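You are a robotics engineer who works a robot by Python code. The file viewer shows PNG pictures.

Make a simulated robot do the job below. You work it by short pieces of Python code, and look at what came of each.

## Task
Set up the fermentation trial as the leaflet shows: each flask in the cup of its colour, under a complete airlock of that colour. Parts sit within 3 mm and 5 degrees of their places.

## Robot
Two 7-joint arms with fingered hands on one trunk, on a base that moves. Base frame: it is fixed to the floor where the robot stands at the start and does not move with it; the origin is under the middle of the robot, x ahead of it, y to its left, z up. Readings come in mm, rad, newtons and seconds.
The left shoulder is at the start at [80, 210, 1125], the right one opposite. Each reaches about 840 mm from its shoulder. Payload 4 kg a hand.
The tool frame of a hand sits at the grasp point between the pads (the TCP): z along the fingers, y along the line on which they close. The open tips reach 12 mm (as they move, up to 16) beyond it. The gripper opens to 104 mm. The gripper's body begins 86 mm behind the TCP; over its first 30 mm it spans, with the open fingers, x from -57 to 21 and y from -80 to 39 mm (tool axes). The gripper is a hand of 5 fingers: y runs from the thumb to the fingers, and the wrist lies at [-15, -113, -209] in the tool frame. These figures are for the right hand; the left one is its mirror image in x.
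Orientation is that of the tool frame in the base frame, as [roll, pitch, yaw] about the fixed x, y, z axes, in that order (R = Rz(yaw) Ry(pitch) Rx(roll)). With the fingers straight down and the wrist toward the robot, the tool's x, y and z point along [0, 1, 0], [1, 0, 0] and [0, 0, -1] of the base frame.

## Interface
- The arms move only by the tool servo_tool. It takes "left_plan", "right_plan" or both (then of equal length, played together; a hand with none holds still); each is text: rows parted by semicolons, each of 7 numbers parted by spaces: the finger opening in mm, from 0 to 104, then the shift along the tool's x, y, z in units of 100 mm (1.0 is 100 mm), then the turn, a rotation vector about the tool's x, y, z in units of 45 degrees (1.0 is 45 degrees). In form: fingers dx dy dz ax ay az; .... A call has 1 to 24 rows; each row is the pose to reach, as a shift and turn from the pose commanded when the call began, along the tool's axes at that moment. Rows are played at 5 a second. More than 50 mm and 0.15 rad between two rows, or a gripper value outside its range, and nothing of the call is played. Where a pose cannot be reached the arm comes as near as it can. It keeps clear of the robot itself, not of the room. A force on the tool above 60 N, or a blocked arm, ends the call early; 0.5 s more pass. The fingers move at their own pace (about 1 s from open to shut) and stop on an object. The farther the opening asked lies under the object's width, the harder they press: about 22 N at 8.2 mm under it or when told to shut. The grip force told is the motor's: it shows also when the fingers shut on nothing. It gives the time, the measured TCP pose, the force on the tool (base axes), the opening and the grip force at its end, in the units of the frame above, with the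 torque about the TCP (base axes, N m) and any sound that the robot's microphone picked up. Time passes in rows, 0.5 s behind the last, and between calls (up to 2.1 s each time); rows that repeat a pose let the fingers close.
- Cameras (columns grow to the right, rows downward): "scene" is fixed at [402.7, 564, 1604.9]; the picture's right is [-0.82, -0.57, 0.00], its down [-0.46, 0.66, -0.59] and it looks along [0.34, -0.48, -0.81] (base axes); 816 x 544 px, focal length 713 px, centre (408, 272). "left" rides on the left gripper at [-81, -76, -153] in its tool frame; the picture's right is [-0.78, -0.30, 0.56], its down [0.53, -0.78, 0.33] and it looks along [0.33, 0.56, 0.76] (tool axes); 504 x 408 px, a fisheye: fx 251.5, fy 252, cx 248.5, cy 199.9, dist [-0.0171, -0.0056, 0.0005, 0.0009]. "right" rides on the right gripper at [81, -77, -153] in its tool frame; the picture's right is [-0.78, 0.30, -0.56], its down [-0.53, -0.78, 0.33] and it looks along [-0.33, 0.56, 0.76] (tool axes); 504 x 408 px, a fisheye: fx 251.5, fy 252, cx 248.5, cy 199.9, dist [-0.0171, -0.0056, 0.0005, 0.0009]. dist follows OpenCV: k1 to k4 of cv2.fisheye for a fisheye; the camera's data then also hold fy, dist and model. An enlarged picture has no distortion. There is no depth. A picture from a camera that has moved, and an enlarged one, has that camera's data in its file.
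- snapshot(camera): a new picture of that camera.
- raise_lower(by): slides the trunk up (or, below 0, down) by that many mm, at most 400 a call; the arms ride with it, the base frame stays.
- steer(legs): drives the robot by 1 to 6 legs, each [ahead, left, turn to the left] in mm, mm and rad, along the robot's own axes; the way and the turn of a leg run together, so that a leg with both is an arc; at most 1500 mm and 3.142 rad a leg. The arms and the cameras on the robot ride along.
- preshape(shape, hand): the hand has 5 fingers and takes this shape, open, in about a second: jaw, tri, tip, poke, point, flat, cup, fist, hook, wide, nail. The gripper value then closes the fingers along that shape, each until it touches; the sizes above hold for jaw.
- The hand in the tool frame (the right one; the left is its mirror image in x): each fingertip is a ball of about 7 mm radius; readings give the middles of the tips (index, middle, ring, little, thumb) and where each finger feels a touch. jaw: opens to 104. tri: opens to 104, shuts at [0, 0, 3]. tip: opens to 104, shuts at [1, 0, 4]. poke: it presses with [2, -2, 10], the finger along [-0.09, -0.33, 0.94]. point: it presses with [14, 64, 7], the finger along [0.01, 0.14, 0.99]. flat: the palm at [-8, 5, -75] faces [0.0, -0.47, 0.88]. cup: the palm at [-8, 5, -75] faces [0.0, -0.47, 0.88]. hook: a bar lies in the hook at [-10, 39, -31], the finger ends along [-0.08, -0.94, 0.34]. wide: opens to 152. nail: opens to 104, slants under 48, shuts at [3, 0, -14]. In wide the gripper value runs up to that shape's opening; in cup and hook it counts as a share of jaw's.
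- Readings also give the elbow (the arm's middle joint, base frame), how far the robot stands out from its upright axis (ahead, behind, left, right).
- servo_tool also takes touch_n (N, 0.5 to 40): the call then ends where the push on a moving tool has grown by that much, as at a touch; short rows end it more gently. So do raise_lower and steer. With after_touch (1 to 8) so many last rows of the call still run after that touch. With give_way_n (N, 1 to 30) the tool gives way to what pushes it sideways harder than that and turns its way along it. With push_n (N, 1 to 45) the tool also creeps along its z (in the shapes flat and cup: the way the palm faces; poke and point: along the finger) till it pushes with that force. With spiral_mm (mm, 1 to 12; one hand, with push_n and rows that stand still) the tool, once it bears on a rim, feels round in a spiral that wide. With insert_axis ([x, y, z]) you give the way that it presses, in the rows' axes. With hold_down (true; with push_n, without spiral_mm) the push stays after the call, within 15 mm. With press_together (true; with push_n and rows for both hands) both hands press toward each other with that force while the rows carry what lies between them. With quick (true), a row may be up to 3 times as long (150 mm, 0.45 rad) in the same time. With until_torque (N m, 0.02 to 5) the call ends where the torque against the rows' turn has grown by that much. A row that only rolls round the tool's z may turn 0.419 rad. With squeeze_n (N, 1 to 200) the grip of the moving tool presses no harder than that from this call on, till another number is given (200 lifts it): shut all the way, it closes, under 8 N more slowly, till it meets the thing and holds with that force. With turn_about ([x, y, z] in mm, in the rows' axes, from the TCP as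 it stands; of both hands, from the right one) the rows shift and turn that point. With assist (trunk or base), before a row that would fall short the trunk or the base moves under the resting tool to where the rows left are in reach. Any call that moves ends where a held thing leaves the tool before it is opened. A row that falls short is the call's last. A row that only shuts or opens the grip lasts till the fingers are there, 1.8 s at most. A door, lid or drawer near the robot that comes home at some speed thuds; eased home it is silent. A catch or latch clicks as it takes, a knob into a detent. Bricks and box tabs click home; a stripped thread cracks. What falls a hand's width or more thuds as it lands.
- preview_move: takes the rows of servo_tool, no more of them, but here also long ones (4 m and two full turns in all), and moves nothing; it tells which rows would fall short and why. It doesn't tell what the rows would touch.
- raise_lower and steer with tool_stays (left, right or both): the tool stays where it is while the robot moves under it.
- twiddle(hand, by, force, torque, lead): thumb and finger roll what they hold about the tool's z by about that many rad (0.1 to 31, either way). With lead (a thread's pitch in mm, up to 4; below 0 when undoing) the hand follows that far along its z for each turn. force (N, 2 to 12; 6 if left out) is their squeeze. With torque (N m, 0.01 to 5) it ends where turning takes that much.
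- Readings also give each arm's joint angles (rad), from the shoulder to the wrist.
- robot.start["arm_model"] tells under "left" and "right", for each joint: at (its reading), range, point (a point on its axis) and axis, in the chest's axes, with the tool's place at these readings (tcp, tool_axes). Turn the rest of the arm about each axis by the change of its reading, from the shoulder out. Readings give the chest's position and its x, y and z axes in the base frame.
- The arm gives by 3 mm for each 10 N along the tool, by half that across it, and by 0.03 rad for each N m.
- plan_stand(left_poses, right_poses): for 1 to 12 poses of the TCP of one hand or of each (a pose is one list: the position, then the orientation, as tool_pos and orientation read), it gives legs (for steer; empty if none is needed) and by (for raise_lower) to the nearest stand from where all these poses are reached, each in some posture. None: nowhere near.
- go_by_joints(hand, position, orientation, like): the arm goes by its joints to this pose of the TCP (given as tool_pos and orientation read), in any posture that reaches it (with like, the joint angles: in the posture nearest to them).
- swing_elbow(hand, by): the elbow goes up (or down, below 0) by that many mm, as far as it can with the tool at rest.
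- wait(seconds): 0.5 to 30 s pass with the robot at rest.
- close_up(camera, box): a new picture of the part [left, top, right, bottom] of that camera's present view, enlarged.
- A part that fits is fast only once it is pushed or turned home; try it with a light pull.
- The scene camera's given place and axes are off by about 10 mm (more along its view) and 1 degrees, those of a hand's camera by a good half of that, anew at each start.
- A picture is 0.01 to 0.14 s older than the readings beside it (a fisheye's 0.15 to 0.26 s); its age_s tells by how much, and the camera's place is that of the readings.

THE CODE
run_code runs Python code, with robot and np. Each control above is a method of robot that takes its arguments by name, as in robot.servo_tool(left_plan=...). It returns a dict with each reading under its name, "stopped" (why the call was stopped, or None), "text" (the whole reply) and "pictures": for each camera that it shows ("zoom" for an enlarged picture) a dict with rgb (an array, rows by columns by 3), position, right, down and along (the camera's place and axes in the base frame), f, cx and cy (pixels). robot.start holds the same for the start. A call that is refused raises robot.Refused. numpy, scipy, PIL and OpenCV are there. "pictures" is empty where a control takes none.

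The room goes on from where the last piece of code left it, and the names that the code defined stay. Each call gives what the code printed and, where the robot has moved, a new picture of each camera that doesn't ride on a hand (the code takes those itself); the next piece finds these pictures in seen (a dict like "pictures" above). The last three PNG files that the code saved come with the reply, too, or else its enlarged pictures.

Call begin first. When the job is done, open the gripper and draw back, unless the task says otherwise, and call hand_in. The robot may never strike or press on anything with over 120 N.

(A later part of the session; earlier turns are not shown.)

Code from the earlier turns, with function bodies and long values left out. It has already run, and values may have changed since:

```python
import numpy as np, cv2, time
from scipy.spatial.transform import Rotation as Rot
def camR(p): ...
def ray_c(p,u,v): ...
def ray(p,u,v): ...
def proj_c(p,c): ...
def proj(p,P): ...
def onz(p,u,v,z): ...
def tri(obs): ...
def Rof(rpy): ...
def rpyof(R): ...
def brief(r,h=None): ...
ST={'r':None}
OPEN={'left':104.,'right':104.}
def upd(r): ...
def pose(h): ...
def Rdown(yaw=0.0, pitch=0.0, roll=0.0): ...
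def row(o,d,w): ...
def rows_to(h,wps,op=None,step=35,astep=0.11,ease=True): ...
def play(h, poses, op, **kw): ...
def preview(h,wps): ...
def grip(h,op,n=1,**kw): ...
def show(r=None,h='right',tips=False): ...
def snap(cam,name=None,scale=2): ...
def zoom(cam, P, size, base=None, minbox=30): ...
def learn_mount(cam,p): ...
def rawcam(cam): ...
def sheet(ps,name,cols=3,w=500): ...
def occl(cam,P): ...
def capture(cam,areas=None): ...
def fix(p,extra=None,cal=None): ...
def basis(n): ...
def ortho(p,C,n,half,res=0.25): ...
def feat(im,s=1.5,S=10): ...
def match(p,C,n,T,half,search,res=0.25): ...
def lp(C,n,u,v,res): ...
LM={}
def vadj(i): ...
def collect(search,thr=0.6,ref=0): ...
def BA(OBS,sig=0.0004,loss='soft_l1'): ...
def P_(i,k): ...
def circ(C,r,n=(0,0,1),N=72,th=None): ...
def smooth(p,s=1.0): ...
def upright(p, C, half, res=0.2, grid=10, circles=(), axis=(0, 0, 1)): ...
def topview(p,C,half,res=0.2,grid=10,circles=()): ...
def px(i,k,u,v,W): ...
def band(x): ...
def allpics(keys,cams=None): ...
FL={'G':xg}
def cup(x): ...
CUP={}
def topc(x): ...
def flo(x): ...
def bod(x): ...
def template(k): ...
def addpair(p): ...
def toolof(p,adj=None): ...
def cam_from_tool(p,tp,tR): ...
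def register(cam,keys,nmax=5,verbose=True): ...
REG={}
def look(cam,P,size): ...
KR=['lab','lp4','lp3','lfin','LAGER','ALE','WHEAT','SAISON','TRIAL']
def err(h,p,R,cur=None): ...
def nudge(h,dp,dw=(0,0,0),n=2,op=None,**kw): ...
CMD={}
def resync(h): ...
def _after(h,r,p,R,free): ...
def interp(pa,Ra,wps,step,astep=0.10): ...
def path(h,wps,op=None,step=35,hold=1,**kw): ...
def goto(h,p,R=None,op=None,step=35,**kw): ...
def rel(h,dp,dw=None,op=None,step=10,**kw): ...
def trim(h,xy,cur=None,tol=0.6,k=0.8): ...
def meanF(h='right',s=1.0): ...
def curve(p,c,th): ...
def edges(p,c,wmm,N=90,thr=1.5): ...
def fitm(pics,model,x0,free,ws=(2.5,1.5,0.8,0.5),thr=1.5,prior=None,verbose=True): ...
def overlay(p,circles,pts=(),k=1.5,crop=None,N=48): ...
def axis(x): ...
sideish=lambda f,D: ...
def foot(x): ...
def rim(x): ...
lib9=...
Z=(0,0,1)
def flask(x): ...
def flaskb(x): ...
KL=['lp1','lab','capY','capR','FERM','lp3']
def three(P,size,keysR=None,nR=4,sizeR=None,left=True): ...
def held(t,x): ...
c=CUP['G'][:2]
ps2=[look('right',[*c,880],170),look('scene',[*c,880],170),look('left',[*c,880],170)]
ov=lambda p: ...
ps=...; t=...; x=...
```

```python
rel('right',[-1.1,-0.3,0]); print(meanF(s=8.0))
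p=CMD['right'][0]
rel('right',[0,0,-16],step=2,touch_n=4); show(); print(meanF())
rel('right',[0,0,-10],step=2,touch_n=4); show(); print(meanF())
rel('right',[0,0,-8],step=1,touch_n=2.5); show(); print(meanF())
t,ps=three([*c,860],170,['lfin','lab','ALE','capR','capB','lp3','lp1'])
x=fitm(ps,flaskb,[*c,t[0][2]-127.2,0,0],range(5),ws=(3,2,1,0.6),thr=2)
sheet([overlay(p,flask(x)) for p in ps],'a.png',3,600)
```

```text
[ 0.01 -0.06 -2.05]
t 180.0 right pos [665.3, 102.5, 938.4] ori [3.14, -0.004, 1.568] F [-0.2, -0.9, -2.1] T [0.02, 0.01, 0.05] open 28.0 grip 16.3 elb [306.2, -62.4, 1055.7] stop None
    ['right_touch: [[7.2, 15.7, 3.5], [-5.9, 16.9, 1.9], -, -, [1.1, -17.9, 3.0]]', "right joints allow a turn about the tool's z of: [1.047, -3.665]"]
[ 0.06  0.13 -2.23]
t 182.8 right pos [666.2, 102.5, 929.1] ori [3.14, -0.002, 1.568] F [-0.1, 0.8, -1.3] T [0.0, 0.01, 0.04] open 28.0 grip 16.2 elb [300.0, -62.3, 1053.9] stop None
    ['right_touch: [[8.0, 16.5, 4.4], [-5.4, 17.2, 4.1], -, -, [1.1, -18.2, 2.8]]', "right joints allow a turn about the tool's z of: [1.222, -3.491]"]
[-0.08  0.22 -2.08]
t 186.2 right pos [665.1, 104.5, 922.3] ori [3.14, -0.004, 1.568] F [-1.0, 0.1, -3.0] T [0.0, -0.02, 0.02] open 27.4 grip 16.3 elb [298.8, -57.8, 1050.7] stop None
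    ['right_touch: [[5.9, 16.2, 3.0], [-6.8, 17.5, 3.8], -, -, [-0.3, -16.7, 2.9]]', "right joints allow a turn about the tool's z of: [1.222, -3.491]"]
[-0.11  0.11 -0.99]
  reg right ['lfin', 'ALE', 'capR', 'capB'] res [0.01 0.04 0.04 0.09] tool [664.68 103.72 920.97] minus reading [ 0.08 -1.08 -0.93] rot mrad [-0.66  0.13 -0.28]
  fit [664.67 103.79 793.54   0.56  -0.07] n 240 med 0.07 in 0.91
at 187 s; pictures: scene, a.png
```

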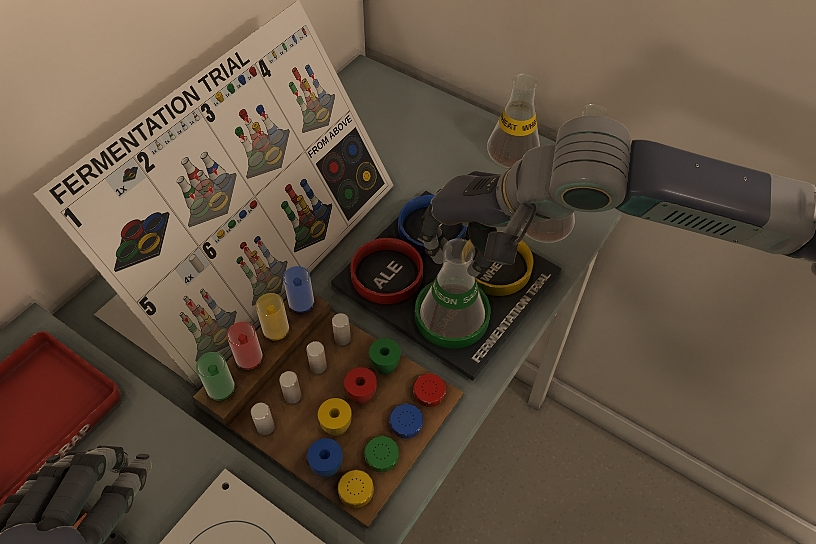

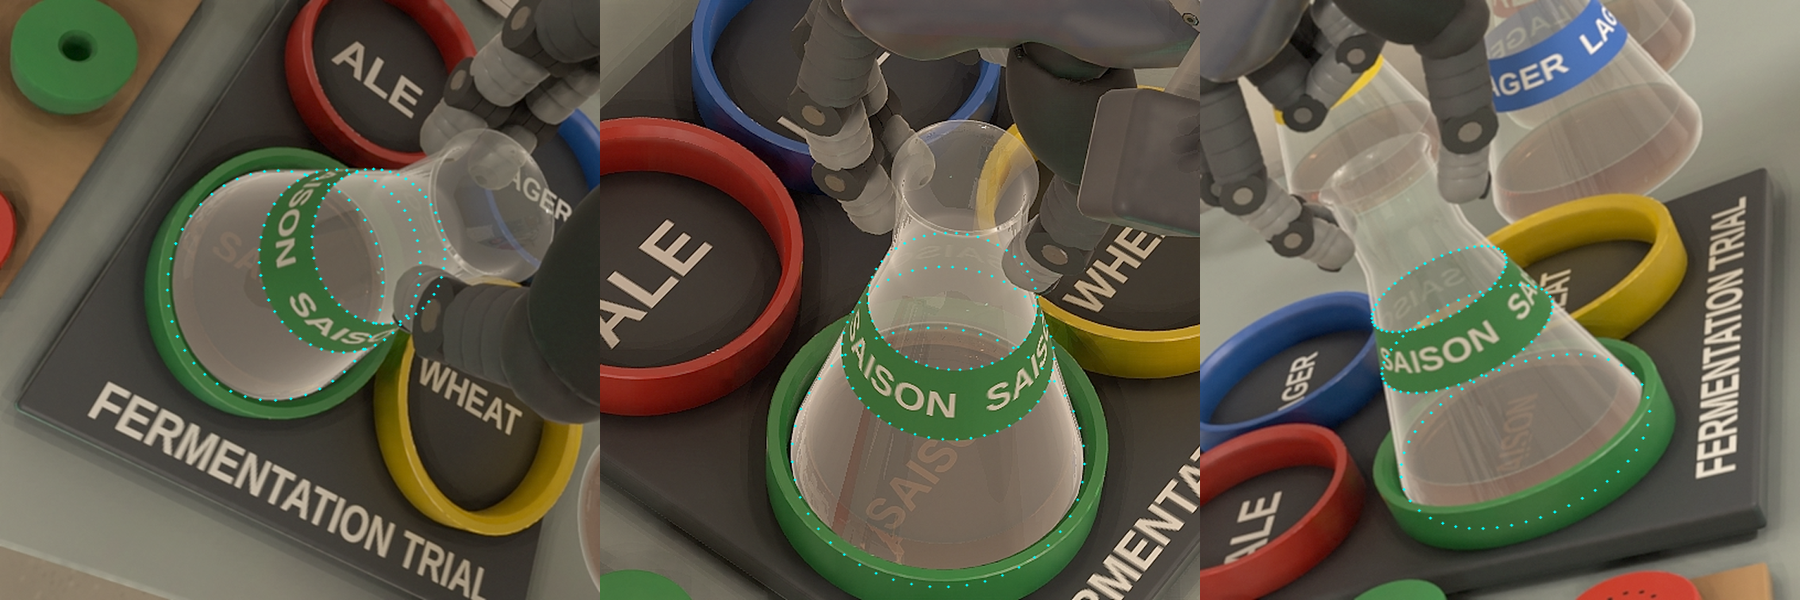

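```python
rel('right',[0,0,-1.5],step=0.7,touch_n=3); show(); F=meanF(); print(F)
if F[2]<-0.3:
    rel('right',[0,0,-1.5],step=0.7,touch_n=3); show(); F=meanF(); print(F)
assert F[2]>-0.4
def release(op):
    o=ST['r']['right_opening']
    grip('right',o+6); grip('right',o+14); grip('right',op)
release(62); show(tips=True)
rel('right',[0,0,50],step=12); show()
goto('right',[700,-60,1010],Rdown(-10)); show(); meanF(s=0.5)
t,ps=three([*c,860],170,['lfin','lab','ALE','capR','capB','lp3','lp1'])
x=fitm(ps,flaskb,[*c,793,0,0],range(5),ws=(3,2,1,0.6),thr=2)
sheet([overlay(p,flask(x)) for p in ps],'a.png',3,600)
```

```text
STOPPED: stopped in row 6 (right hand): the force on the tool changed by as much as was asked; the commanded pose now lies on the row's line, as far along as the tool got
t 188.9 right pos [664.7, 104.7, 921.9] ori [3.139, -0.004, 1.568] F [1.1, -0.7, -0.4] T [-0.04, 0.0, 0.03] open 27.1 grip 15.9 elb [295.5, -58.8, 1051.0] stop stopped in row 6 (right hand): the force on the tool changed by as much as was asked; the commanded pose now lies on the row's line, as far along as the tool got
    ['right_touch: [[6.7, 15.3, 4.0], [-6.3, 17.0, 3.7], -, -, [1.0, -18.4, 2.5]]', "right joints allow a turn about the tool's z of: [1.222, -3.491]", "stopped in row 6 (right hand): the force on the tool changed by as much as was asked; the commanded pose now lies on the row's line, as far along as the tool got"]
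[-0.02  0.13 -0.93]
t 191.2 right pos [665.8, 104.4, 920.6] ori [3.139, -0.004, 1.568] F [0.0, 1.3, 0.9] T [0.0, -0.03, 0.0] open 27.6 grip 15.2 elb [295.5, -58.8, 1051.0] stop None
    ['right_touch: [[5.5, 15.9, 4.0], [-6.5, 17.4, 3.8], -, -, [-0.2, -17.8, 2.7]]', "right joints allow a turn about the tool's z of: [1.222, -3.491]"]
[-0.35  0.67  1.15]
t 194.7 right pos [665.4, 103.7, 918.9] ori [3.14, -0.004, 1.568] F [0.5, 0.1, -0.1] T [0.01, 0.0, 0.0] open 60.3 grip 0.0 elb [295.0, -57.1, 1048.1] stop None
    ['right_mean force: [-0.07, 0.05, 0.11]', "right joints allow a turn about the tool's z of: [1.222, -3.491]"]
   tips [[9.0, 37.4, 4.0], [-9.2, 38.0, 3.4], [-25.6, -7.2, -56.1], [-36.0, -8.7, -61.8], [-0.2, -39.5, 3.3]]
t 196.4 right pos [665.1, 103.2, 968.7] ori [3.14, -0.002, 1.568] F [-0.3, 0.5, -0.2] T [-0.01, -0.02, -0.01] open 60.5 grip 0.0 elb [321.2, -69.8, 1065.7] stop None
    ["right joints allow a turn about the tool's z of: [0.873, -3.665]"]
t 198.3 right pos [701.0, -61.8, 1008.5] ori [3.141, 0.0, 1.398] F [0.7, -0.1, 0.5] T [-0.01, 0.01, 0.01] open 60.5 grip 0.1 elb [312.4, -108.4, 1109.6] stop None
    ["right joints allow a turn about the tool's z of: [2.793, -2.967]"]
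  reg right ['lfin', 'lab', 'ALE', 'lp3'] res [0.06 0.08 0.03 0.19] tool [ 700.69  -61.46 1007.87] minus reading [-0.21  0.34 -0.53] rot mrad [0.66 0.71 0.98]
  fit [665.64 104.3  792.75   0.11  -0.24] n 240 med 0.04 in 1.00
at 199 s; pictures: scene, a.png
```

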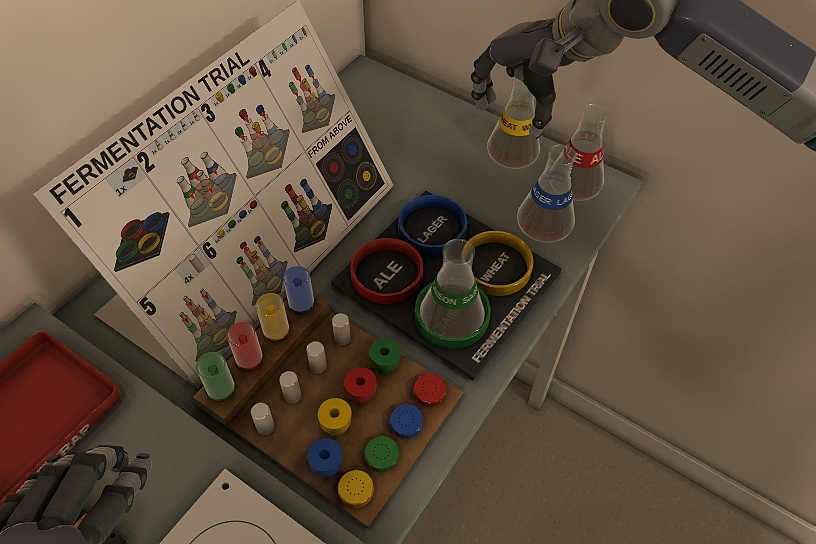

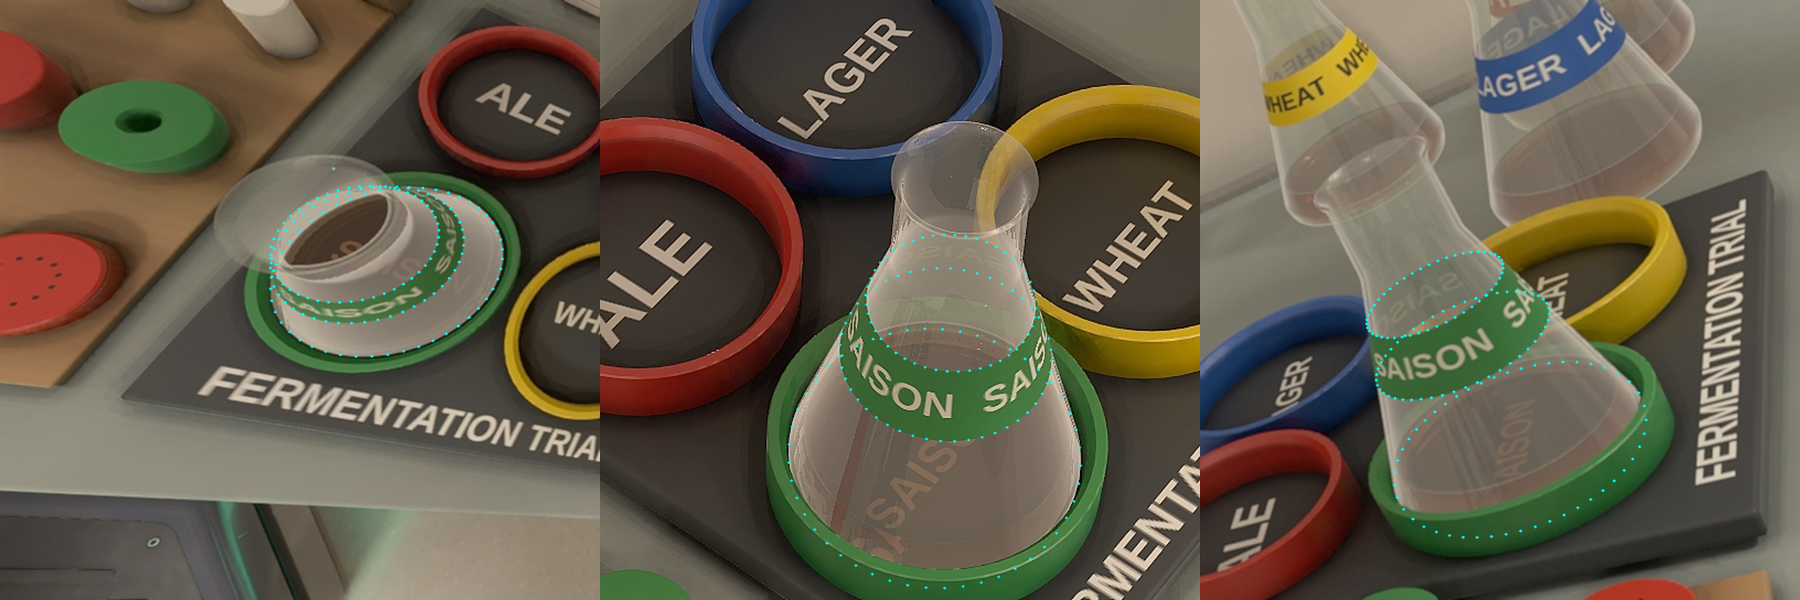

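```python
lib10=r'''
def glide(h,p,R=None,n=None,op=None,vmax=14,**kw):
    op=OPEN[h] if op is None else op
    p0,R0=CMD[h][:2]; p=np.array(p,float); R=R0 if R is None else R; w=Rot.from_matrix(R0.T@R).as_rotvec()
    n=n or int(np.clip(np.ceil(max(np.linalg.norm(p-p0)*1.9/vmax,np.linalg.norm(w)*1.9/0.08)),5,23))
    s=np.arange(1,n+1)/n; fs=list(10*s**3-15*s**4+6*s**5)+[1.]
    r=upd(robot.servo_tool(**{h+'_plan':';'.join(row(op,R0.T@(p-p0)*f,w*f) for f in fs)},**kw)); OPEN[h]=op
    if r['stopped']: print('STOPPED:',r['stopped'][:90])
    _after(h,r,p,R,True); return r
def sh(tag=''):
    r=ST['r']; h='right'
    print(tag,'t',r['t'],'pos',r[h+'_tool_pos'],'ori',r[h+'_orientation'],'F',r[h+'_contact_force'],'open',r[h+'_opening'],'grip',r[h+'_gripper_force'],'elb',r[h+'_elbow'],[l for l in r['text'].split('\n') if l.startswith('right_touch') or not l.startswith(('left','right','t:','trunk','robot x','stands','chest'))])
def release(op):
    o=ST['r']['right_opening']
    grip('right',o+6); grip('right',o+14); grip('right',op)
def pick_flask(k,R,keys):
    f=FL[k][:2]
    glide('right',[*f,1000],R,op=64,vmax=30); sh()
    r=glide('right',[*f,945],R); sh()
    r=goto('right',[*f,906],R,step=6,touch_n=6); sh(); assert not r['stopped']
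    t=register('right',keys,3); print(trim('right',f,t)); 
    grip('right',44); grip('right',0,squeeze_n=5); sh(); grip('right',0,squeeze_n=16); meanF(); sh()
    glide('right',CMD['right'][0]+[0,0,12]); print(meanF()); sh()
'''
open('lib10.py','w').write(lib10); exec(lib10)
FLC={'G':x.copy()}
pick_flask('Y',Rdown(-20),['lab','lp4','LAGER','lp3','lfin'])
f=[*FL['Y'][:2],880]
sheet([look('right',f,150),look('scene',f,200)],'a.png',2,600); snap('left','l.png')
```

```text
t 202.4 pos [760.5, -226.8, 998.8] ori [3.14, -0.002, 1.223] F [0.6, 0.5, 0.5] open 63.2 grip 0.2 elb [364.6, -118.5, 1150.6] []
 t 204.2 pos [760.3, -226.8, 945.2] ori [3.14, -0.002, 1.225] F [0.1, 0.3, 0.4] open 63.2 grip 0.1 elb [360.1, -110.0, 1131.3] []
 t 206.8 pos [762.0, -226.8, 905.4] ori [3.14, -0.002, 1.225] F [-0.2, 0.5, -0.6] open 63.2 grip 0.1 elb [365.0, -98.9, 1114.9] []
  reg right ['lab'] res [0.04] tool [ 760.67 -227.13  905.11] minus reading [-1.33 -0.33 -0.29] rot mrad [-0.11  1.61  0.1 ]
[0.3  0.71]
 t 210.1 pos [761.9, -226.7, 905.3] ori [3.14, -0.002, 1.225] F [-1.0, -0.4, -0.1] open 31.3 grip 3.8 elb [365.0, -98.9, 1114.9] ['right_touch: [[6.2, 15.6, 2.9], [-6.2, 16.0, 3.9], -, -, [1.0, -18.8, 3.6]]']
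 t 211.8 pos [762.2, -226.8, 905.1] ori [3.14, -0.002, 1.225] F [-0.7, -0.6, -0.1] open 29.8 grip 14.1 elb [364.6, -100.4, 1116.1] ['right_touch: [[5.6, 15.7, 3.3], [-6.7, 15.2, 2.0], -, -, [1.2, -18.2, 2.5]]']
[ 0.06 -0.22 -2.02]
 t 214.1 pos [762.3, -226.8, 915.8] ori [3.14, -0.002, 1.225] F [0.3, 0.0, -1.4] open 28.7 grip 15.6 elb [363.7, -104.1, 1117.1] ['right_touch: [[6.5, 15.4, 2.8], [-5.7, 16.0, 4.5], -, -, [0.1, -18.1, 3.2]]']
  (unregistered right picture)
at 214 s; pictures: scene, a.png, l.png
```

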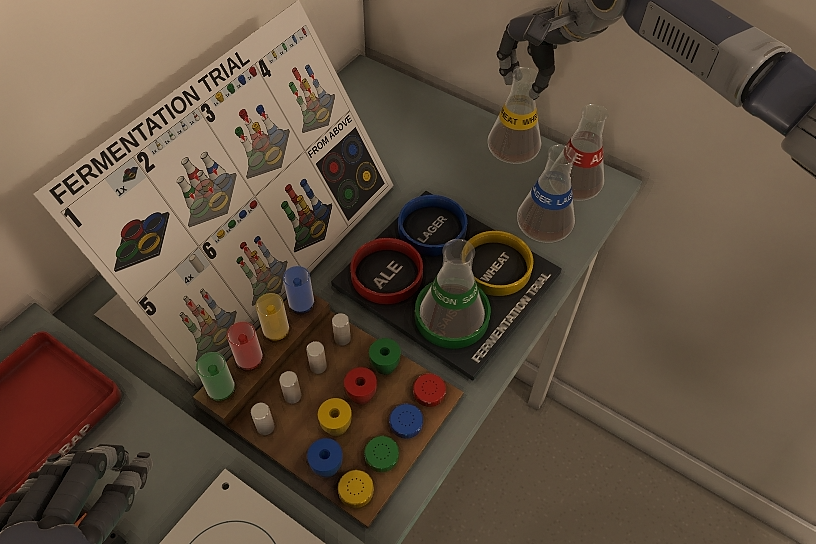

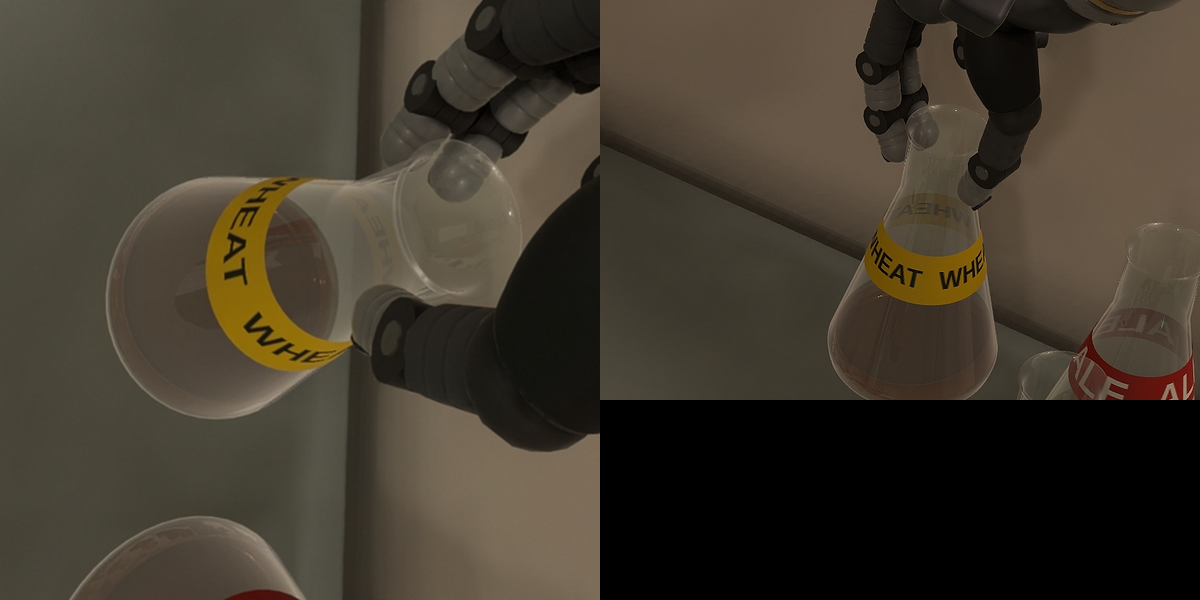

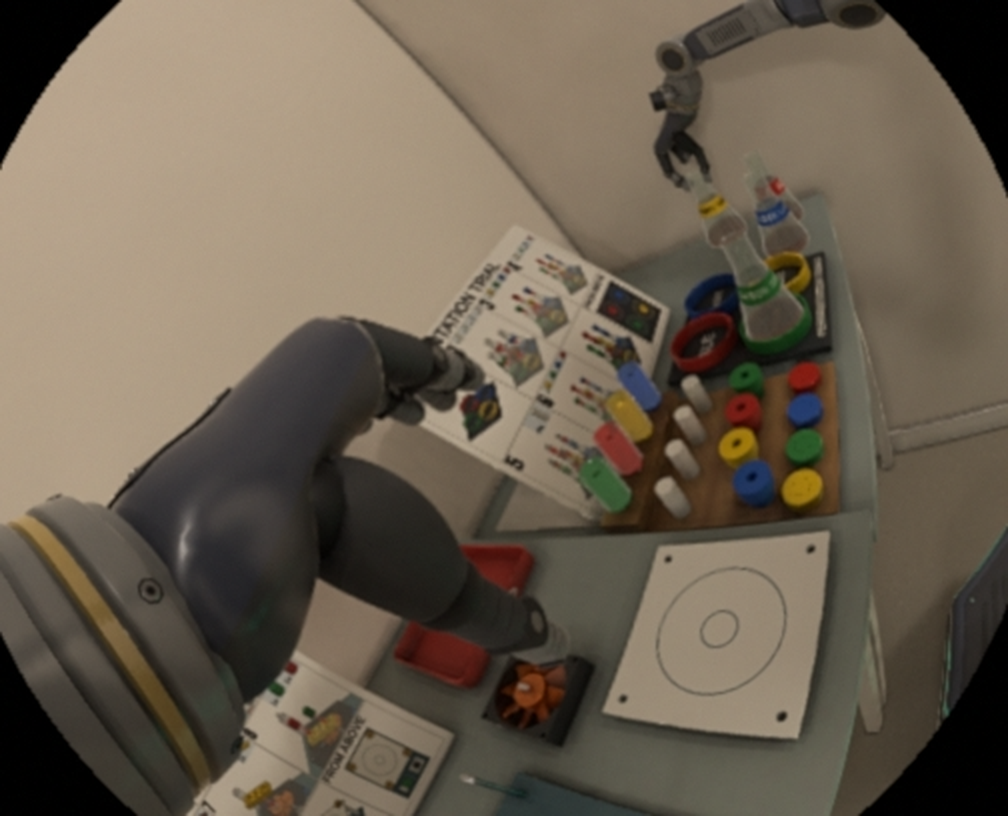

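```python
lib11=r'''
KT=['lfin','lab','ALE','lp3','capR','capB','lp1','lp4','FERM','TRIAL']
def place_flask(k,R):
    c=CUP[k][:2]
    glide('right',[*c,953],R); sh(); print(meanF(s=4))
    t,ps=three([*c,880],170,KT)
    x=fitm([ps[0],ps[2]],flask,[*t[0][:2],t[0][2]-127.5,0,0],range(5),ws=(3,2,1,0.6),thr=2); 
    hp,hn=held(t,x); print('held',hp,hn); assert fitm.q[2]>0.6
    neck=np.array(x[:3])+axis(x)*124
    ey=t[1][:,1]; d=neck-np.r_[c,neck[2]]; db=np.array(x[:3])-np.r_[c,x[2]]
    d=d+ey*((db-d)@ey); print('off',d); assert np.linalg.norm(d)<5
    gap=x[2]-792.75
    rel('right',[-d[0],-d[1],0])
    r=rel('right',[0,0,-(gap-6)],step=2.2,touch_n=5); sh(); assert not r['stopped']
    tp=pose('right')[0]; trim('right',t[0][:2]-d[:2],tol=1.0,k=0.7)
    rel('right',[0,0,-4.5],step=1,touch_n=5); F=meanF(); print(F)
    for i in range(6):
        if F[2]>-0.4: break
        rel('right',[0,0,-1.2],step=0.6); F=meanF(); print(F)
    sh(); print('expected z',t[0][2]-gap)
    assert F[2]>-0.4 and abs(pose('right')[0][2]-(t[0][2]-gap))<3
    release(62); glide('right',CMD['right'][0]+[0,0,60]); sh()
def check_flask(k):
    c=CUP[k][:2]; meanF(s=0.5); t,ps=three([*c,870],170,KT)
    x=fitm(ps,flaskb,[*c,792.7,0,0],range(5),ws=(2,1,0.6),thr=2); FLC[k]=x; print('off cup centre',x[:2]-c)
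    return [overlay(p,flask(x)) for p in ps if p is not None]
'''
open('lib11.py','w').write(lib11); exec(lib11)
glide('right',[*FL['Y'][:2],985]); 
glide('right',[775,-55,985],Rdown(-10)); sh()
glide('right',[*CUP['Y'][:2],985],Rdown(0)); sh()
place_flask('Y',Rdown(0))
sheet(check_flask('Y'),'a.png',3,600)
```

```text
t 221.3 pos [774.2, -54.8, 984.9] ori [-3.139, 0.001, 1.396] F [0.8, -0.4, -1.7] open 28.8 grip 16.0 elb [370.1, -101.9, 1118.1] ['right_touch: [[5.5, 15.9, 3.3], [-6.3, 15.7, 3.1], -, -, [0.9, -18.4, 3.5]]']
 t 225.2 pos [661.3, -0.5, 986.1] ori [3.141, -0.002, 1.57] F [0.1, 0.5, -2.3] open 28.5 grip 16.1 elb [278.9, -87.1, 1080.1] ['right_touch: [[5.9, 15.8, 2.8], [-7.1, 15.9, 3.9], -, -, [0.3, -17.8, 3.0]]']
 t 226.9 pos [660.4, -0.7, 953.3] ori [3.141, -0.002, 1.57] F [0.9, -0.4, -1.3] open 28.5 grip 15.4 elb [265.9, -77.0, 1072.6] ['right_touch: [[5.7, 16.8, 4.4], [-7.1, 16.0, 4.1], -, -, [0.9, -18.3, 3.4]]']
[-0.03 -0.01 -2.09]
  reg right ['lfin', 'lab', 'ALE', 'lp3'] res [0.07 0.04 0.05 0.12] tool [660.84  -0.57 952.65] minus reading [ 0.44  0.23 -0.85] rot mrad [ 0.33  0.24 -0.44]
  fit [659.97  -2.87 825.4    0.61   0.8 ] n 244 med 0.09 in 0.86
held [ -2.6   -0.91 127.25] [ 0.02  0.01 -1.  ]
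off [-0.58 -0.19 -0.  ]
 t 234.8 pos [661.8, 0.0, 926.2] ori [3.141, -0.002, 1.57] F [-0.7, -0.7, -3.1] open 28.2 grip 15.8 elb [256.9, -67.6, 1060.3] ['right_touch: [[6.2, 16.0, 2.2], [-6.3, 15.8, 3.6], -, -, [0.1, -19.0, 3.1]]']
[ 0.07  0.18 -2.71]
[-0.3   0.01 -0.78]
[0.13 0.57 3.02]
 t 242.7 pos [660.8, -0.9, 920.4] ori [3.137, -0.002, 1.57] F [0.3, 0.8, 3.2] open 28.3 grip 15.8 elb [259.2, -62.5, 1059.4] ['right_touch: [[5.5, 16.1, 3.3], [-6.8, 16.4, 4.1], -, -, [0.2, -18.6, 2.8]]']
expected z 920.0031605936052
 t 248.2 pos [660.8, -1.8, 979.2] ori [-3.14, -0.001, 1.567] F [-0.1, 0.2, -0.1] open 59.0 grip 0.2 elb [272.0, -87.6, 1078.1] []
  reg right ['lfin', 'lab', 'ALE', 'lp3'] res [0.02 0.09 0.03 0.09] tool [661.55  -1.04 978.64] minus reading [ 0.75  0.96 -0.46] rot mrad [ 0.91 -0.62  2.24]
  fit [660.58  -0.85 792.76   0.21  -0.48] n 246 med 0.05 in 0.98
off cup centre [0.03 0.1 ]
at 249 s; pictures: scene, a.png
```

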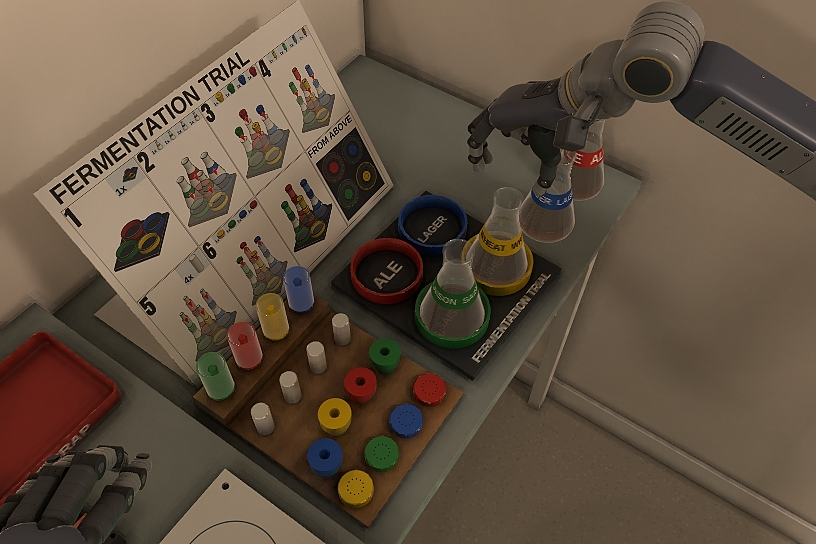

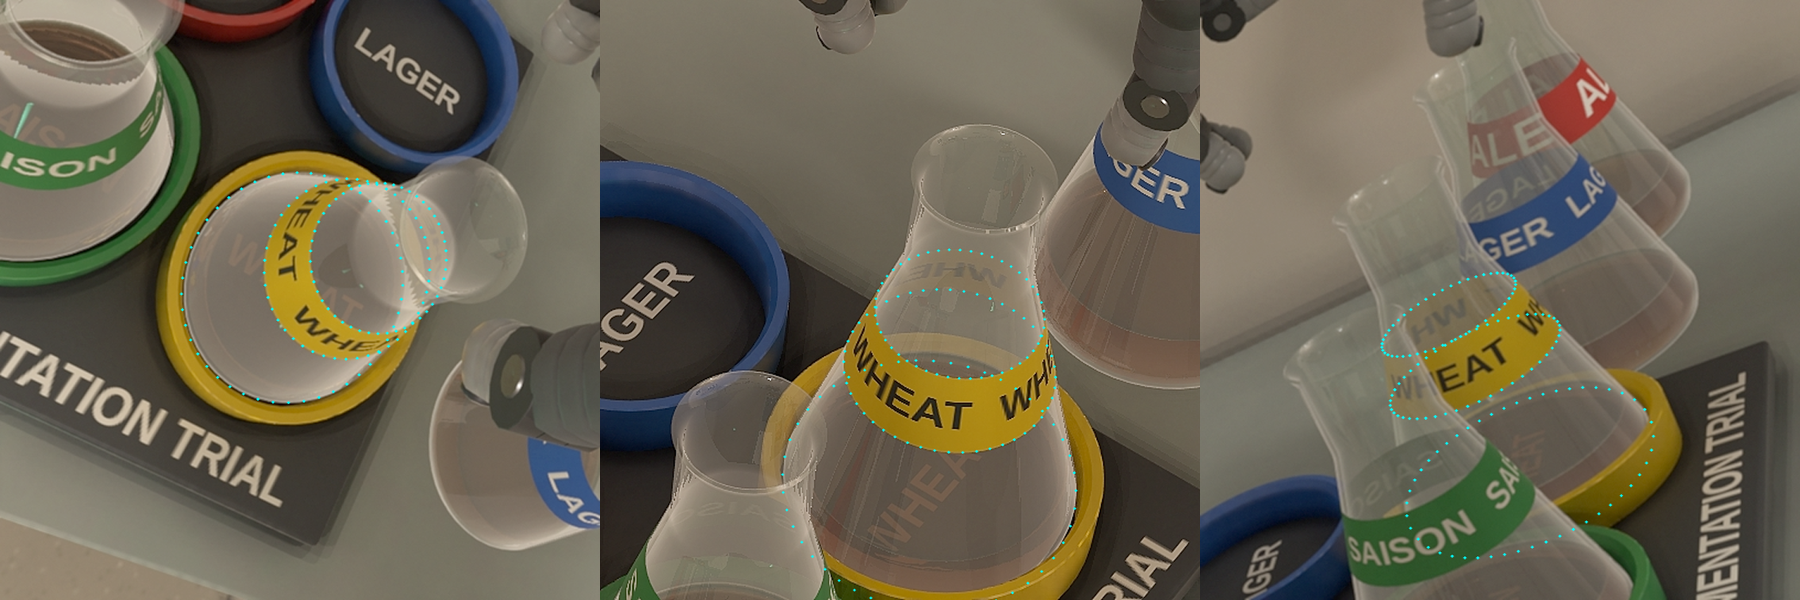

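```python
pick_flask('R',Rdown(-20),['lab','lp4','LAGER','lp3','lfin'])
assert meanF()[2]<-1.5
glide('right',[*FL['R'][:2],985]); 
glide('right',[776,-205,985],Rdown(-20)); sh()
glide('right',[778,-50,985],Rdown(-10)); sh()
glide('right',[*CUP['R'][:2],985],Rdown(0)); sh()
place_flask('R',Rdown(0))
sheet(check_flask('R'),'a.png',3,600)
```

```text
t 252.0 pos [648.8, -224.8, 999.4] ori [-3.141, -0.001, 1.223] F [0.3, -0.2, -0.7] open 63.0 grip 0.0 elb [262.4, -113.7, 1118.2] []
 t 254.1 pos [648.5, -223.9, 944.7] ori [-3.141, 0.001, 1.223] F [-0.6, 0.6, 0.2] open 63.0 grip 0.1 elb [255.7, -98.8, 1096.1] []
 t 256.3 pos [648.3, -223.9, 905.4] ori [-3.141, 0.001, 1.223] F [-0.6, -0.3, 0.2] open 63.0 grip 0.1 elb [257.1, -86.9, 1084.9] []
  reg right ['lab', 'LAGER'] res [0.1  0.09] tool [ 647.96 -224.32  905.14] minus reading [-0.34 -0.42 -0.26] rot mrad [ 0.94 -1.03 -0.54]
[0.15 0.21]
 t 259.1 pos [648.2, -223.7, 905.4] ori [-3.141, -0.001, 1.223] F [-0.2, 1.0, 0.0] open 29.5 grip 5.2 elb [257.1, -86.9, 1084.9] ['right_touch: [[6.6, 15.8, 4.4], [-5.5, 16.2, 4.3], -, -, [1.5, -18.9, 3.2]]']
 t 261.4 pos [647.3, -223.7, 906.1] ori [-3.141, -0.001, 1.223] F [0.2, -0.8, 0.4] open 28.2 grip 15.8 elb [260.9, -87.4, 1082.2] ['right_touch: [[7.3, 15.8, 3.6], [-6.8, 16.1, 3.0], -, -, [1.7, -17.8, 2.7]]']
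[-0.2   0.38 -2.11]
 t 264.0 pos [648.6, -223.8, 918.5] ori [-3.141, -0.001, 1.223] F [0.0, 0.6, -2.8] open 28.3 grip 15.6 elb [259.4, -88.9, 1083.5] ['right_touch: [[6.1, 15.7, 4.1], [-6.2, 15.7, 2.7], -, -, [0.6, -18.1, 3.4]]']
 t 271.4 pos [775.9, -204.4, 985.0] ori [-3.141, -0.001, 1.223] F [0.2, -0.5, -2.7] open 27.3 grip 16.6 elb [372.7, -114.4, 1143.8] ['right_touch: [[6.6, 17.1, 3.5], [-8.4, 16.8, 3.9], -, -, [-0.5, -18.0, 3.1]]']
 t 276.1 pos [780.6, -50.0, 985.9] ori [3.142, 0.0, 1.393] F [0.7, -0.2, -2.6] open 26.9 grip 16.3 elb [375.1, -101.4, 1121.1] ['right_touch: [[6.5, 15.8, 3.9], [-6.5, 17.0, 3.7], -, -, [-0.6, -18.3, 2.9]]']
 t 281.4 pos [775.1, 98.6, 984.4] ori [-3.14, 0.001, 1.568] F [-0.2, 0.2, -1.8] open 27.3 grip 16.2 elb [418.1, -74.8, 1113.7] ['right_touch: [[6.9, 16.4, 3.8], [-5.9, 17.2, 4.1], -, -, [1.2, -17.9, 3.8]]']
 t 282.7 pos [776.1, 95.8, 953.2] ori [-3.138, 0.003, 1.566] F [-0.3, 0.3, -2.9] open 27.4 grip 16.1 elb [408.1, -70.2, 1103.9] ['right_touch: [[7.4, 16.0, 4.0], [-7.3, 15.8, 2.5], -, -, [1.5, -18.2, 3.7]]']
[-0.02  0.01 -2.08]
  reg right ['lfin', 'lp3', 'capR', 'capB'] res [0.04 0.09 0.06 0.04] tool [776.1   96.89 952.52] minus reading [-0.1   0.79 -1.08] rot mrad [ 0.69  1.17 -0.84]
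  fit [776.38  93.07 824.91  -0.05   1.89] n 255 med 0.04 in 0.93
held [ -3.52   0.65 127.62] [ 0.03 -0.   -1.  ]
off [ 0.33 -0.16 -0.  ]
 t 290.7 pos [776.0, 95.9, 926.2] ori [-3.14, 0.003, 1.568] F [-0.7, 0.5, -2.2] open 26.3 grip 16.1 elb [402.7, -63.4, 1090.9] ['right_touch: [[6.4, 16.4, 4.3], [-7.6, 16.8, 4.8], -, -, [1.3, -18.1, 3.4]]']
[ 0.02 -0.07 -2.35]
[-0.56  0.53 -0.1 ]
 t 296.8 pos [776.1, 97.7, 921.4] ori [-3.14, 0.003, 1.568] F [-0.7, 1.2, -0.2] open 26.4 grip 15.6 elb [401.3, -59.1, 1086.4] ['right_touch: [[7.8, 16.0, 4.1], [-7.0, 16.4, 3.8], -, -, [1.5, -17.4, 3.0]]']
expected z 920.3597911007398
 t 301.4 pos [775.1, 98.1, 981.3] ori [-3.14, 0.003, 1.568] F [0.0, 0.0, 1.0] open 61.3 grip 0.1 elb [413.8, -73.1, 1112.6] []
  reg right ['lfin', 'lab', 'lp3', 'capR'] res [0.02 0.12 0.15 0.05] tool [775.19  98.05 981.26] minus reading [ 0.09  0.25 -0.04] rot mrad [ 0.58  0.38 -0.94]
  fit [776.45  98.24 793.03  -0.03  -0.11] n 246 med 0.04 in 1.00
off cup centre [0.38 0.92]
at 302 s; pictures: scene, a.png
```

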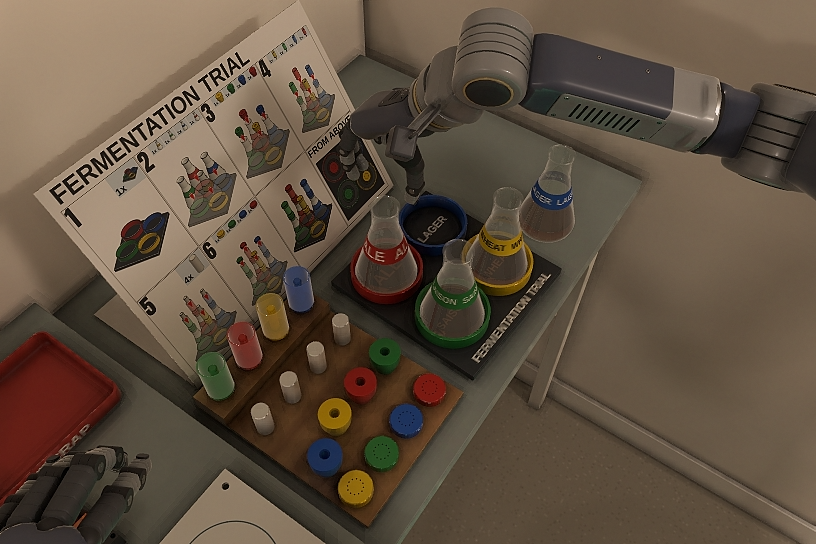

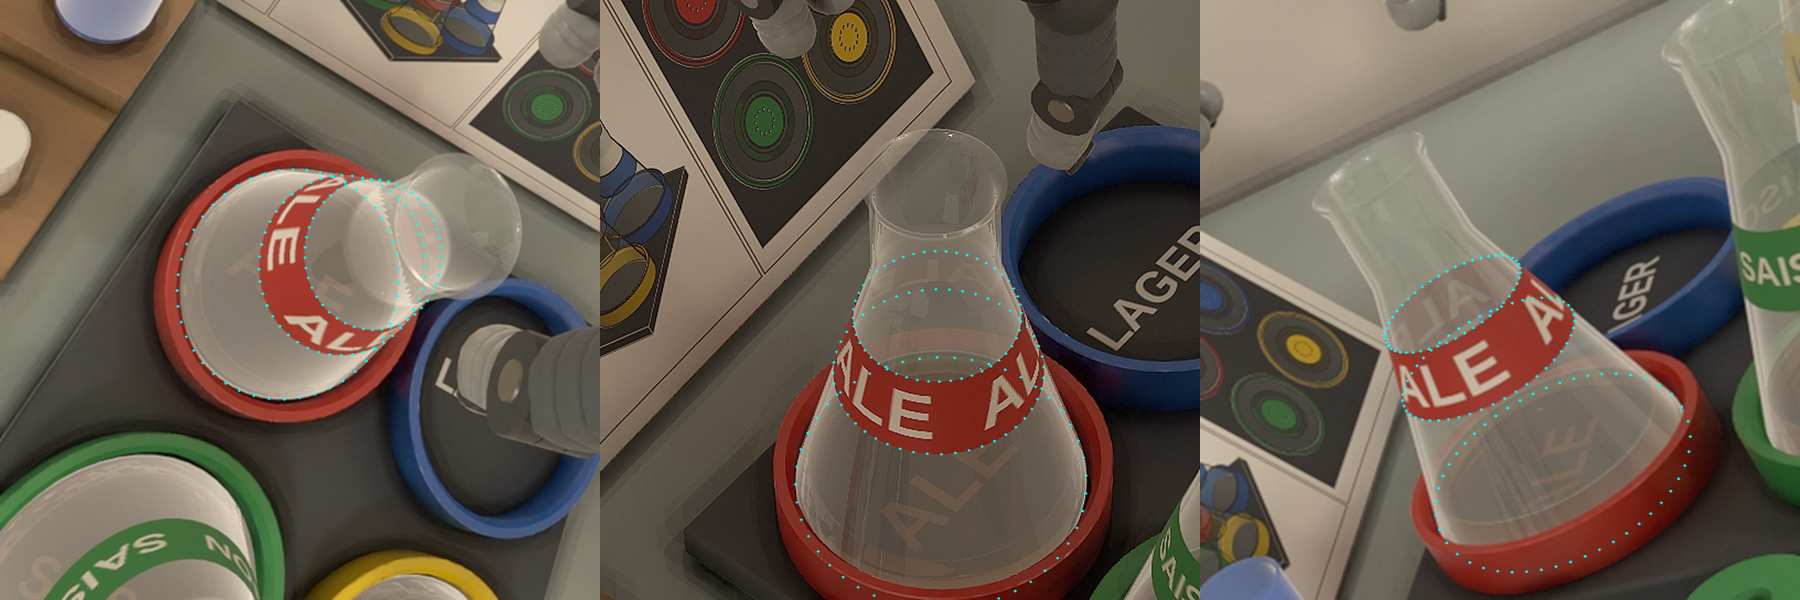

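```python
glide('right',CMD['right'][0]+[0,0,20])
pick_flask('B',Rdown(-15),['lab','lp4','LAGER','lp3','lfin'])
assert meanF()[2]<-1.5
glide('right',[*FL['B'][:2],985]); 
glide('right',[772,-125,985],Rdown(-10)); sh()
glide('right',[*CUP['B'][:2],985],Rdown(0)); sh()
place_flask('B',Rdown(0))
sheet(check_flask('B'),'a.png',3,600)
```

```text
t 307.0 pos [647.7, -124.1, 998.2] ori [-3.142, -0.004, 1.31] F [-0.6, -0.3, 0.0] open 64.7 grip 0.1 elb [249.6, -104.1, 1104.0] []
 t 308.9 pos [646.8, -124.7, 943.8] ori [-3.142, -0.004, 1.31] F [-0.1, 0.0, -0.6] open 64.7 grip 0.1 elb [242.5, -81.7, 1082.4] []
 t 311.3 pos [647.1, -125.0, 906.1] ori [3.135, 0.002, 1.312] F [-0.5, 0.0, 0.4] open 64.7 grip 0.1 elb [236.5, -66.9, 1063.8] []
  reg right ['lab', 'LAGER', 'lfin'] res [0.19 0.25 0.18] tool [ 647.38 -124.41  905.6 ] minus reading [ 0.28  0.59 -0.5 ] rot mrad [ 2.02  3.07 -1.86]
[0.13 0.26]
 t 313.7 pos [647.5, -125.1, 906.5] ori [3.135, 0.004, 1.312] F [1.1, 0.4, 1.0] open 31.9 grip 2.9 elb [236.5, -66.9, 1063.8] ['right_touch: [-, [-5.7, 14.6, 3.8], -, -, [0.3, -19.3, 2.8]]']
 t 315.4 pos [647.1, -124.9, 906.3] ori [3.135, 0.004, 1.312] F [-0.2, -0.1, 0.8] open 27.7 grip 15.5 elb [236.5, -66.9, 1063.8] ['right_touch: [[5.6, 15.6, 4.7], [-7.2, 14.2, 3.2], -, -, [0.2, -19.0, 2.2]]']
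[ 0.16  0.   -1.6 ]
 t 317.7 pos [648.6, -125.0, 918.6] ori [3.135, 0.004, 1.312] F [0.6, -0.6, -2.2] open 26.5 grip 15.9 elb [237.2, -71.8, 1067.2] ['right_touch: [[7.2, 15.2, 4.4], [-7.2, 14.5, 3.8], -, -, [-1.0, -18.4, 3.3]]']
 t 325.5 pos [772.3, -124.8, 983.4] ori [3.141, 0.006, 1.393] F [0.3, -0.7, -3.5] open 25.5 grip 15.7 elb [362.9, -110.1, 1132.7] ['right_touch: [[7.3, 16.1, 4.6], [-4.9, 15.5, 4.3], -, -, [-0.2, -19.0, 2.5]]']
 t 329.2 pos [770.7, -5.9, 984.9] ori [-3.139, 0.003, 1.567] F [0.2, -0.7, -2.4] open 26.0 grip 15.7 elb [376.7, -99.5, 1120.9] ['right_touch: [[7.4, 16.2, 3.7], [-6.9, 15.5, 3.9], -, -, [0.0, -18.8, 3.1]]']
 t 330.7 pos [771.1, -7.0, 952.2] ori [-3.139, 0.003, 1.566] F [0.2, -0.6, -2.5] open 25.9 grip 16.2 elb [370.5, -95.0, 1109.7] ['right_touch: [[7.4, 15.2, 2.9], [-7.5, 14.6, 3.7], -, -, [0.0, -19.0, 2.0]]']
[-0.07  0.04 -2.21]
  reg right ['lfin', 'lab', 'lp3', 'lp4'] res [0.06 0.03 0.07 0.02] tool [771.15  -6.95 952.44] minus reading [ 0.05 -0.05  0.14] rot mrad [ 1.15 -1.35  0.36]
  fit [767.75   2.2  825.2    1.34  -3.64] n 242 med 0.08 in 0.87
held [  9.38  -3.28 127.24] [-0.07  0.02 -1.  ]
off [-2.92  1.13  0.  ]
 t 338.8 pos [773.6, -6.8, 927.1] ori [-3.139, 0.003, 1.567] F [0.2, -0.8, -2.6] open 26.2 grip 15.4 elb [366.6, -86.7, 1097.4] ['right_touch: [[4.7, 16.1, 4.2], [-5.5, 15.4, 4.7], -, -, [0.1, -19.6, 2.5]]']
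[-0.1   0.13 -2.11]
[-0.11  0.24 -1.03]
[0.09 0.84 0.65]
 t 346.7 pos [773.8, -7.9, 922.2] ori [-3.14, 0.003, 1.567] F [0.5, 0.4, 0.4] open 26.7 grip 16.0 elb [367.0, -81.8, 1094.4] ['right_touch: [[6.5, 16.0, 4.2], [-7.2, 17.0, 4.1], -, -, [0.0, -19.4, 3.5]]']
expected z 919.9986651510679
 t 351.6 pos [773.4, -8.6, 980.3] ori [-3.139, 0.003, 1.567] F [1.1, -0.6, 0.1] open 60.4 grip 0.0 elb [374.9, -99.1, 1116.8] []
  reg right ['lfin', 'lab', 'lp3', 'lp4'] res [0.09 0.07 0.09 0.07] tool [773.83  -8.41 979.83] minus reading [ 0.43  0.29 -0.47] rot mrad [ 0.62 -0.88  0.05]
  fit [772.8   -6.74 793.06   0.04  -0.13] n 246 med 0.03 in 0.98
off cup centre [2.16 0.06]
at 352 s; pictures: scene, a.png
```

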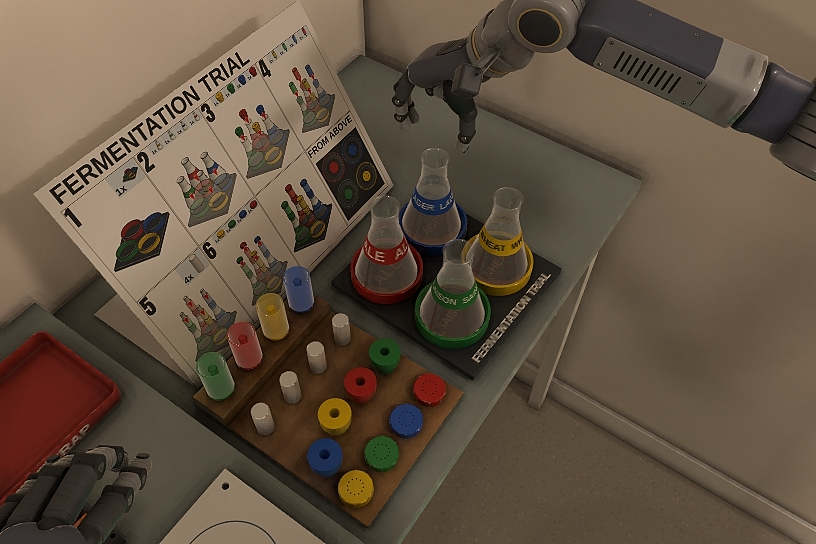

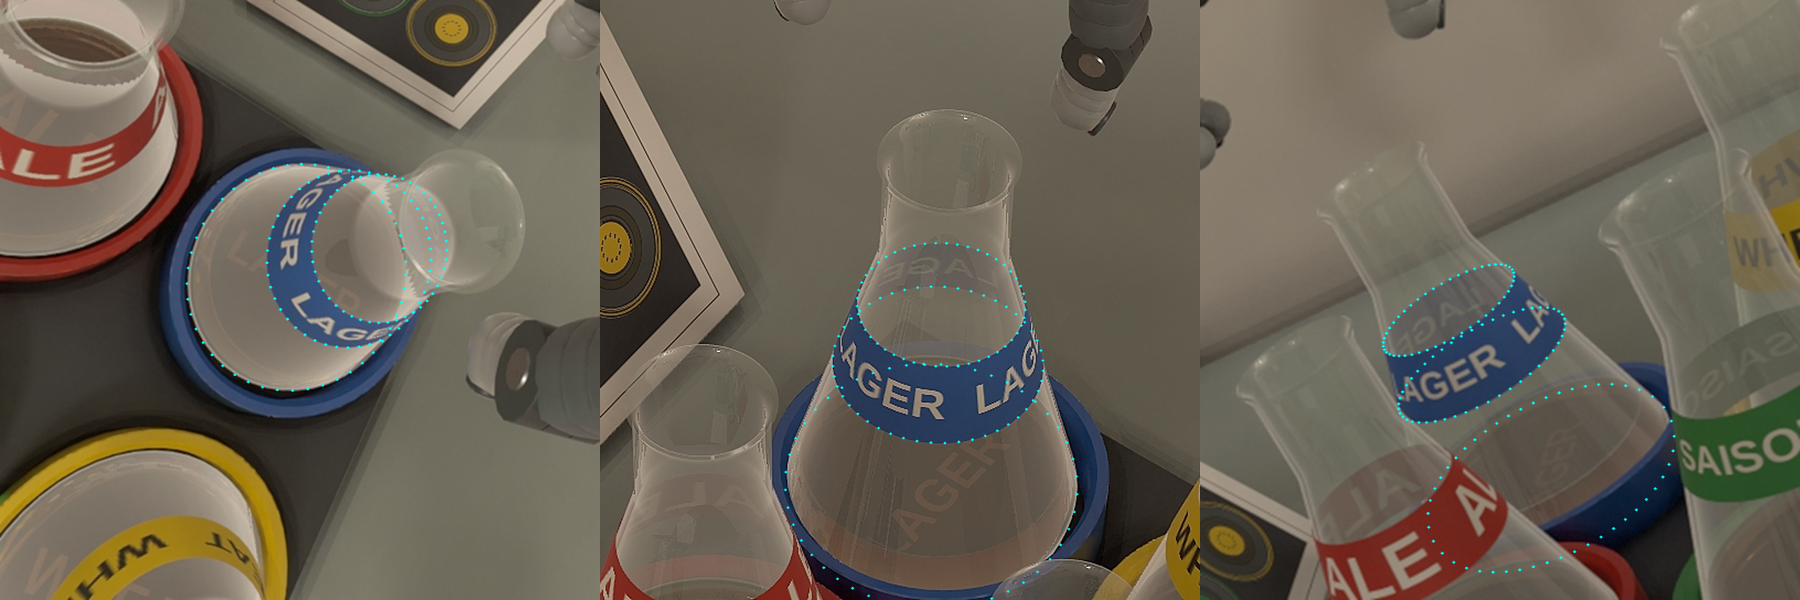

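```python
def cupo(x): return [([x[0],x[1],x[2]],x[3],Z,'all'),([x[0],x[1],x[4]],x[5],Z,'front')]
def recheck_tray():
    out=[]
    for k in ['FERM','TION','TRIAL']:
        l=LM[k]; q=look('scene',l['P'],70); Q,sc=match(q,l['P'],l['n'],template(k),l['h'],6,l['res']); print(k,None if Q is None else Q-l['P'],round(sc,2))
recheck_tray()
ps=[look('right',[*CUP['B'][:2],810],120),look('scene',[*CUP['B'][:2],810],120)]
x=fitm(ps,cupo,CUP['B'],[0,1],ws=(1.5,1,0.5),thr=3); print(x[:2]-CUP['B'][:2])
sheet([overlay(p,cupo(x)) for p in ps],'a.png',2,700)
```

```text
FERM [-0.05  0.15  0.  ] 0.99
TION [-0.06  0.    0.  ] 0.99
TRIAL [-0.08  0.08  0.  ] 0.95
  fit [770.46  -6.75 815.52  48.89 796.    48.75  43.66] n 207 med 0.13 in 0.83
[-0.18  0.05]
at 352 s; pictures: a.png
```

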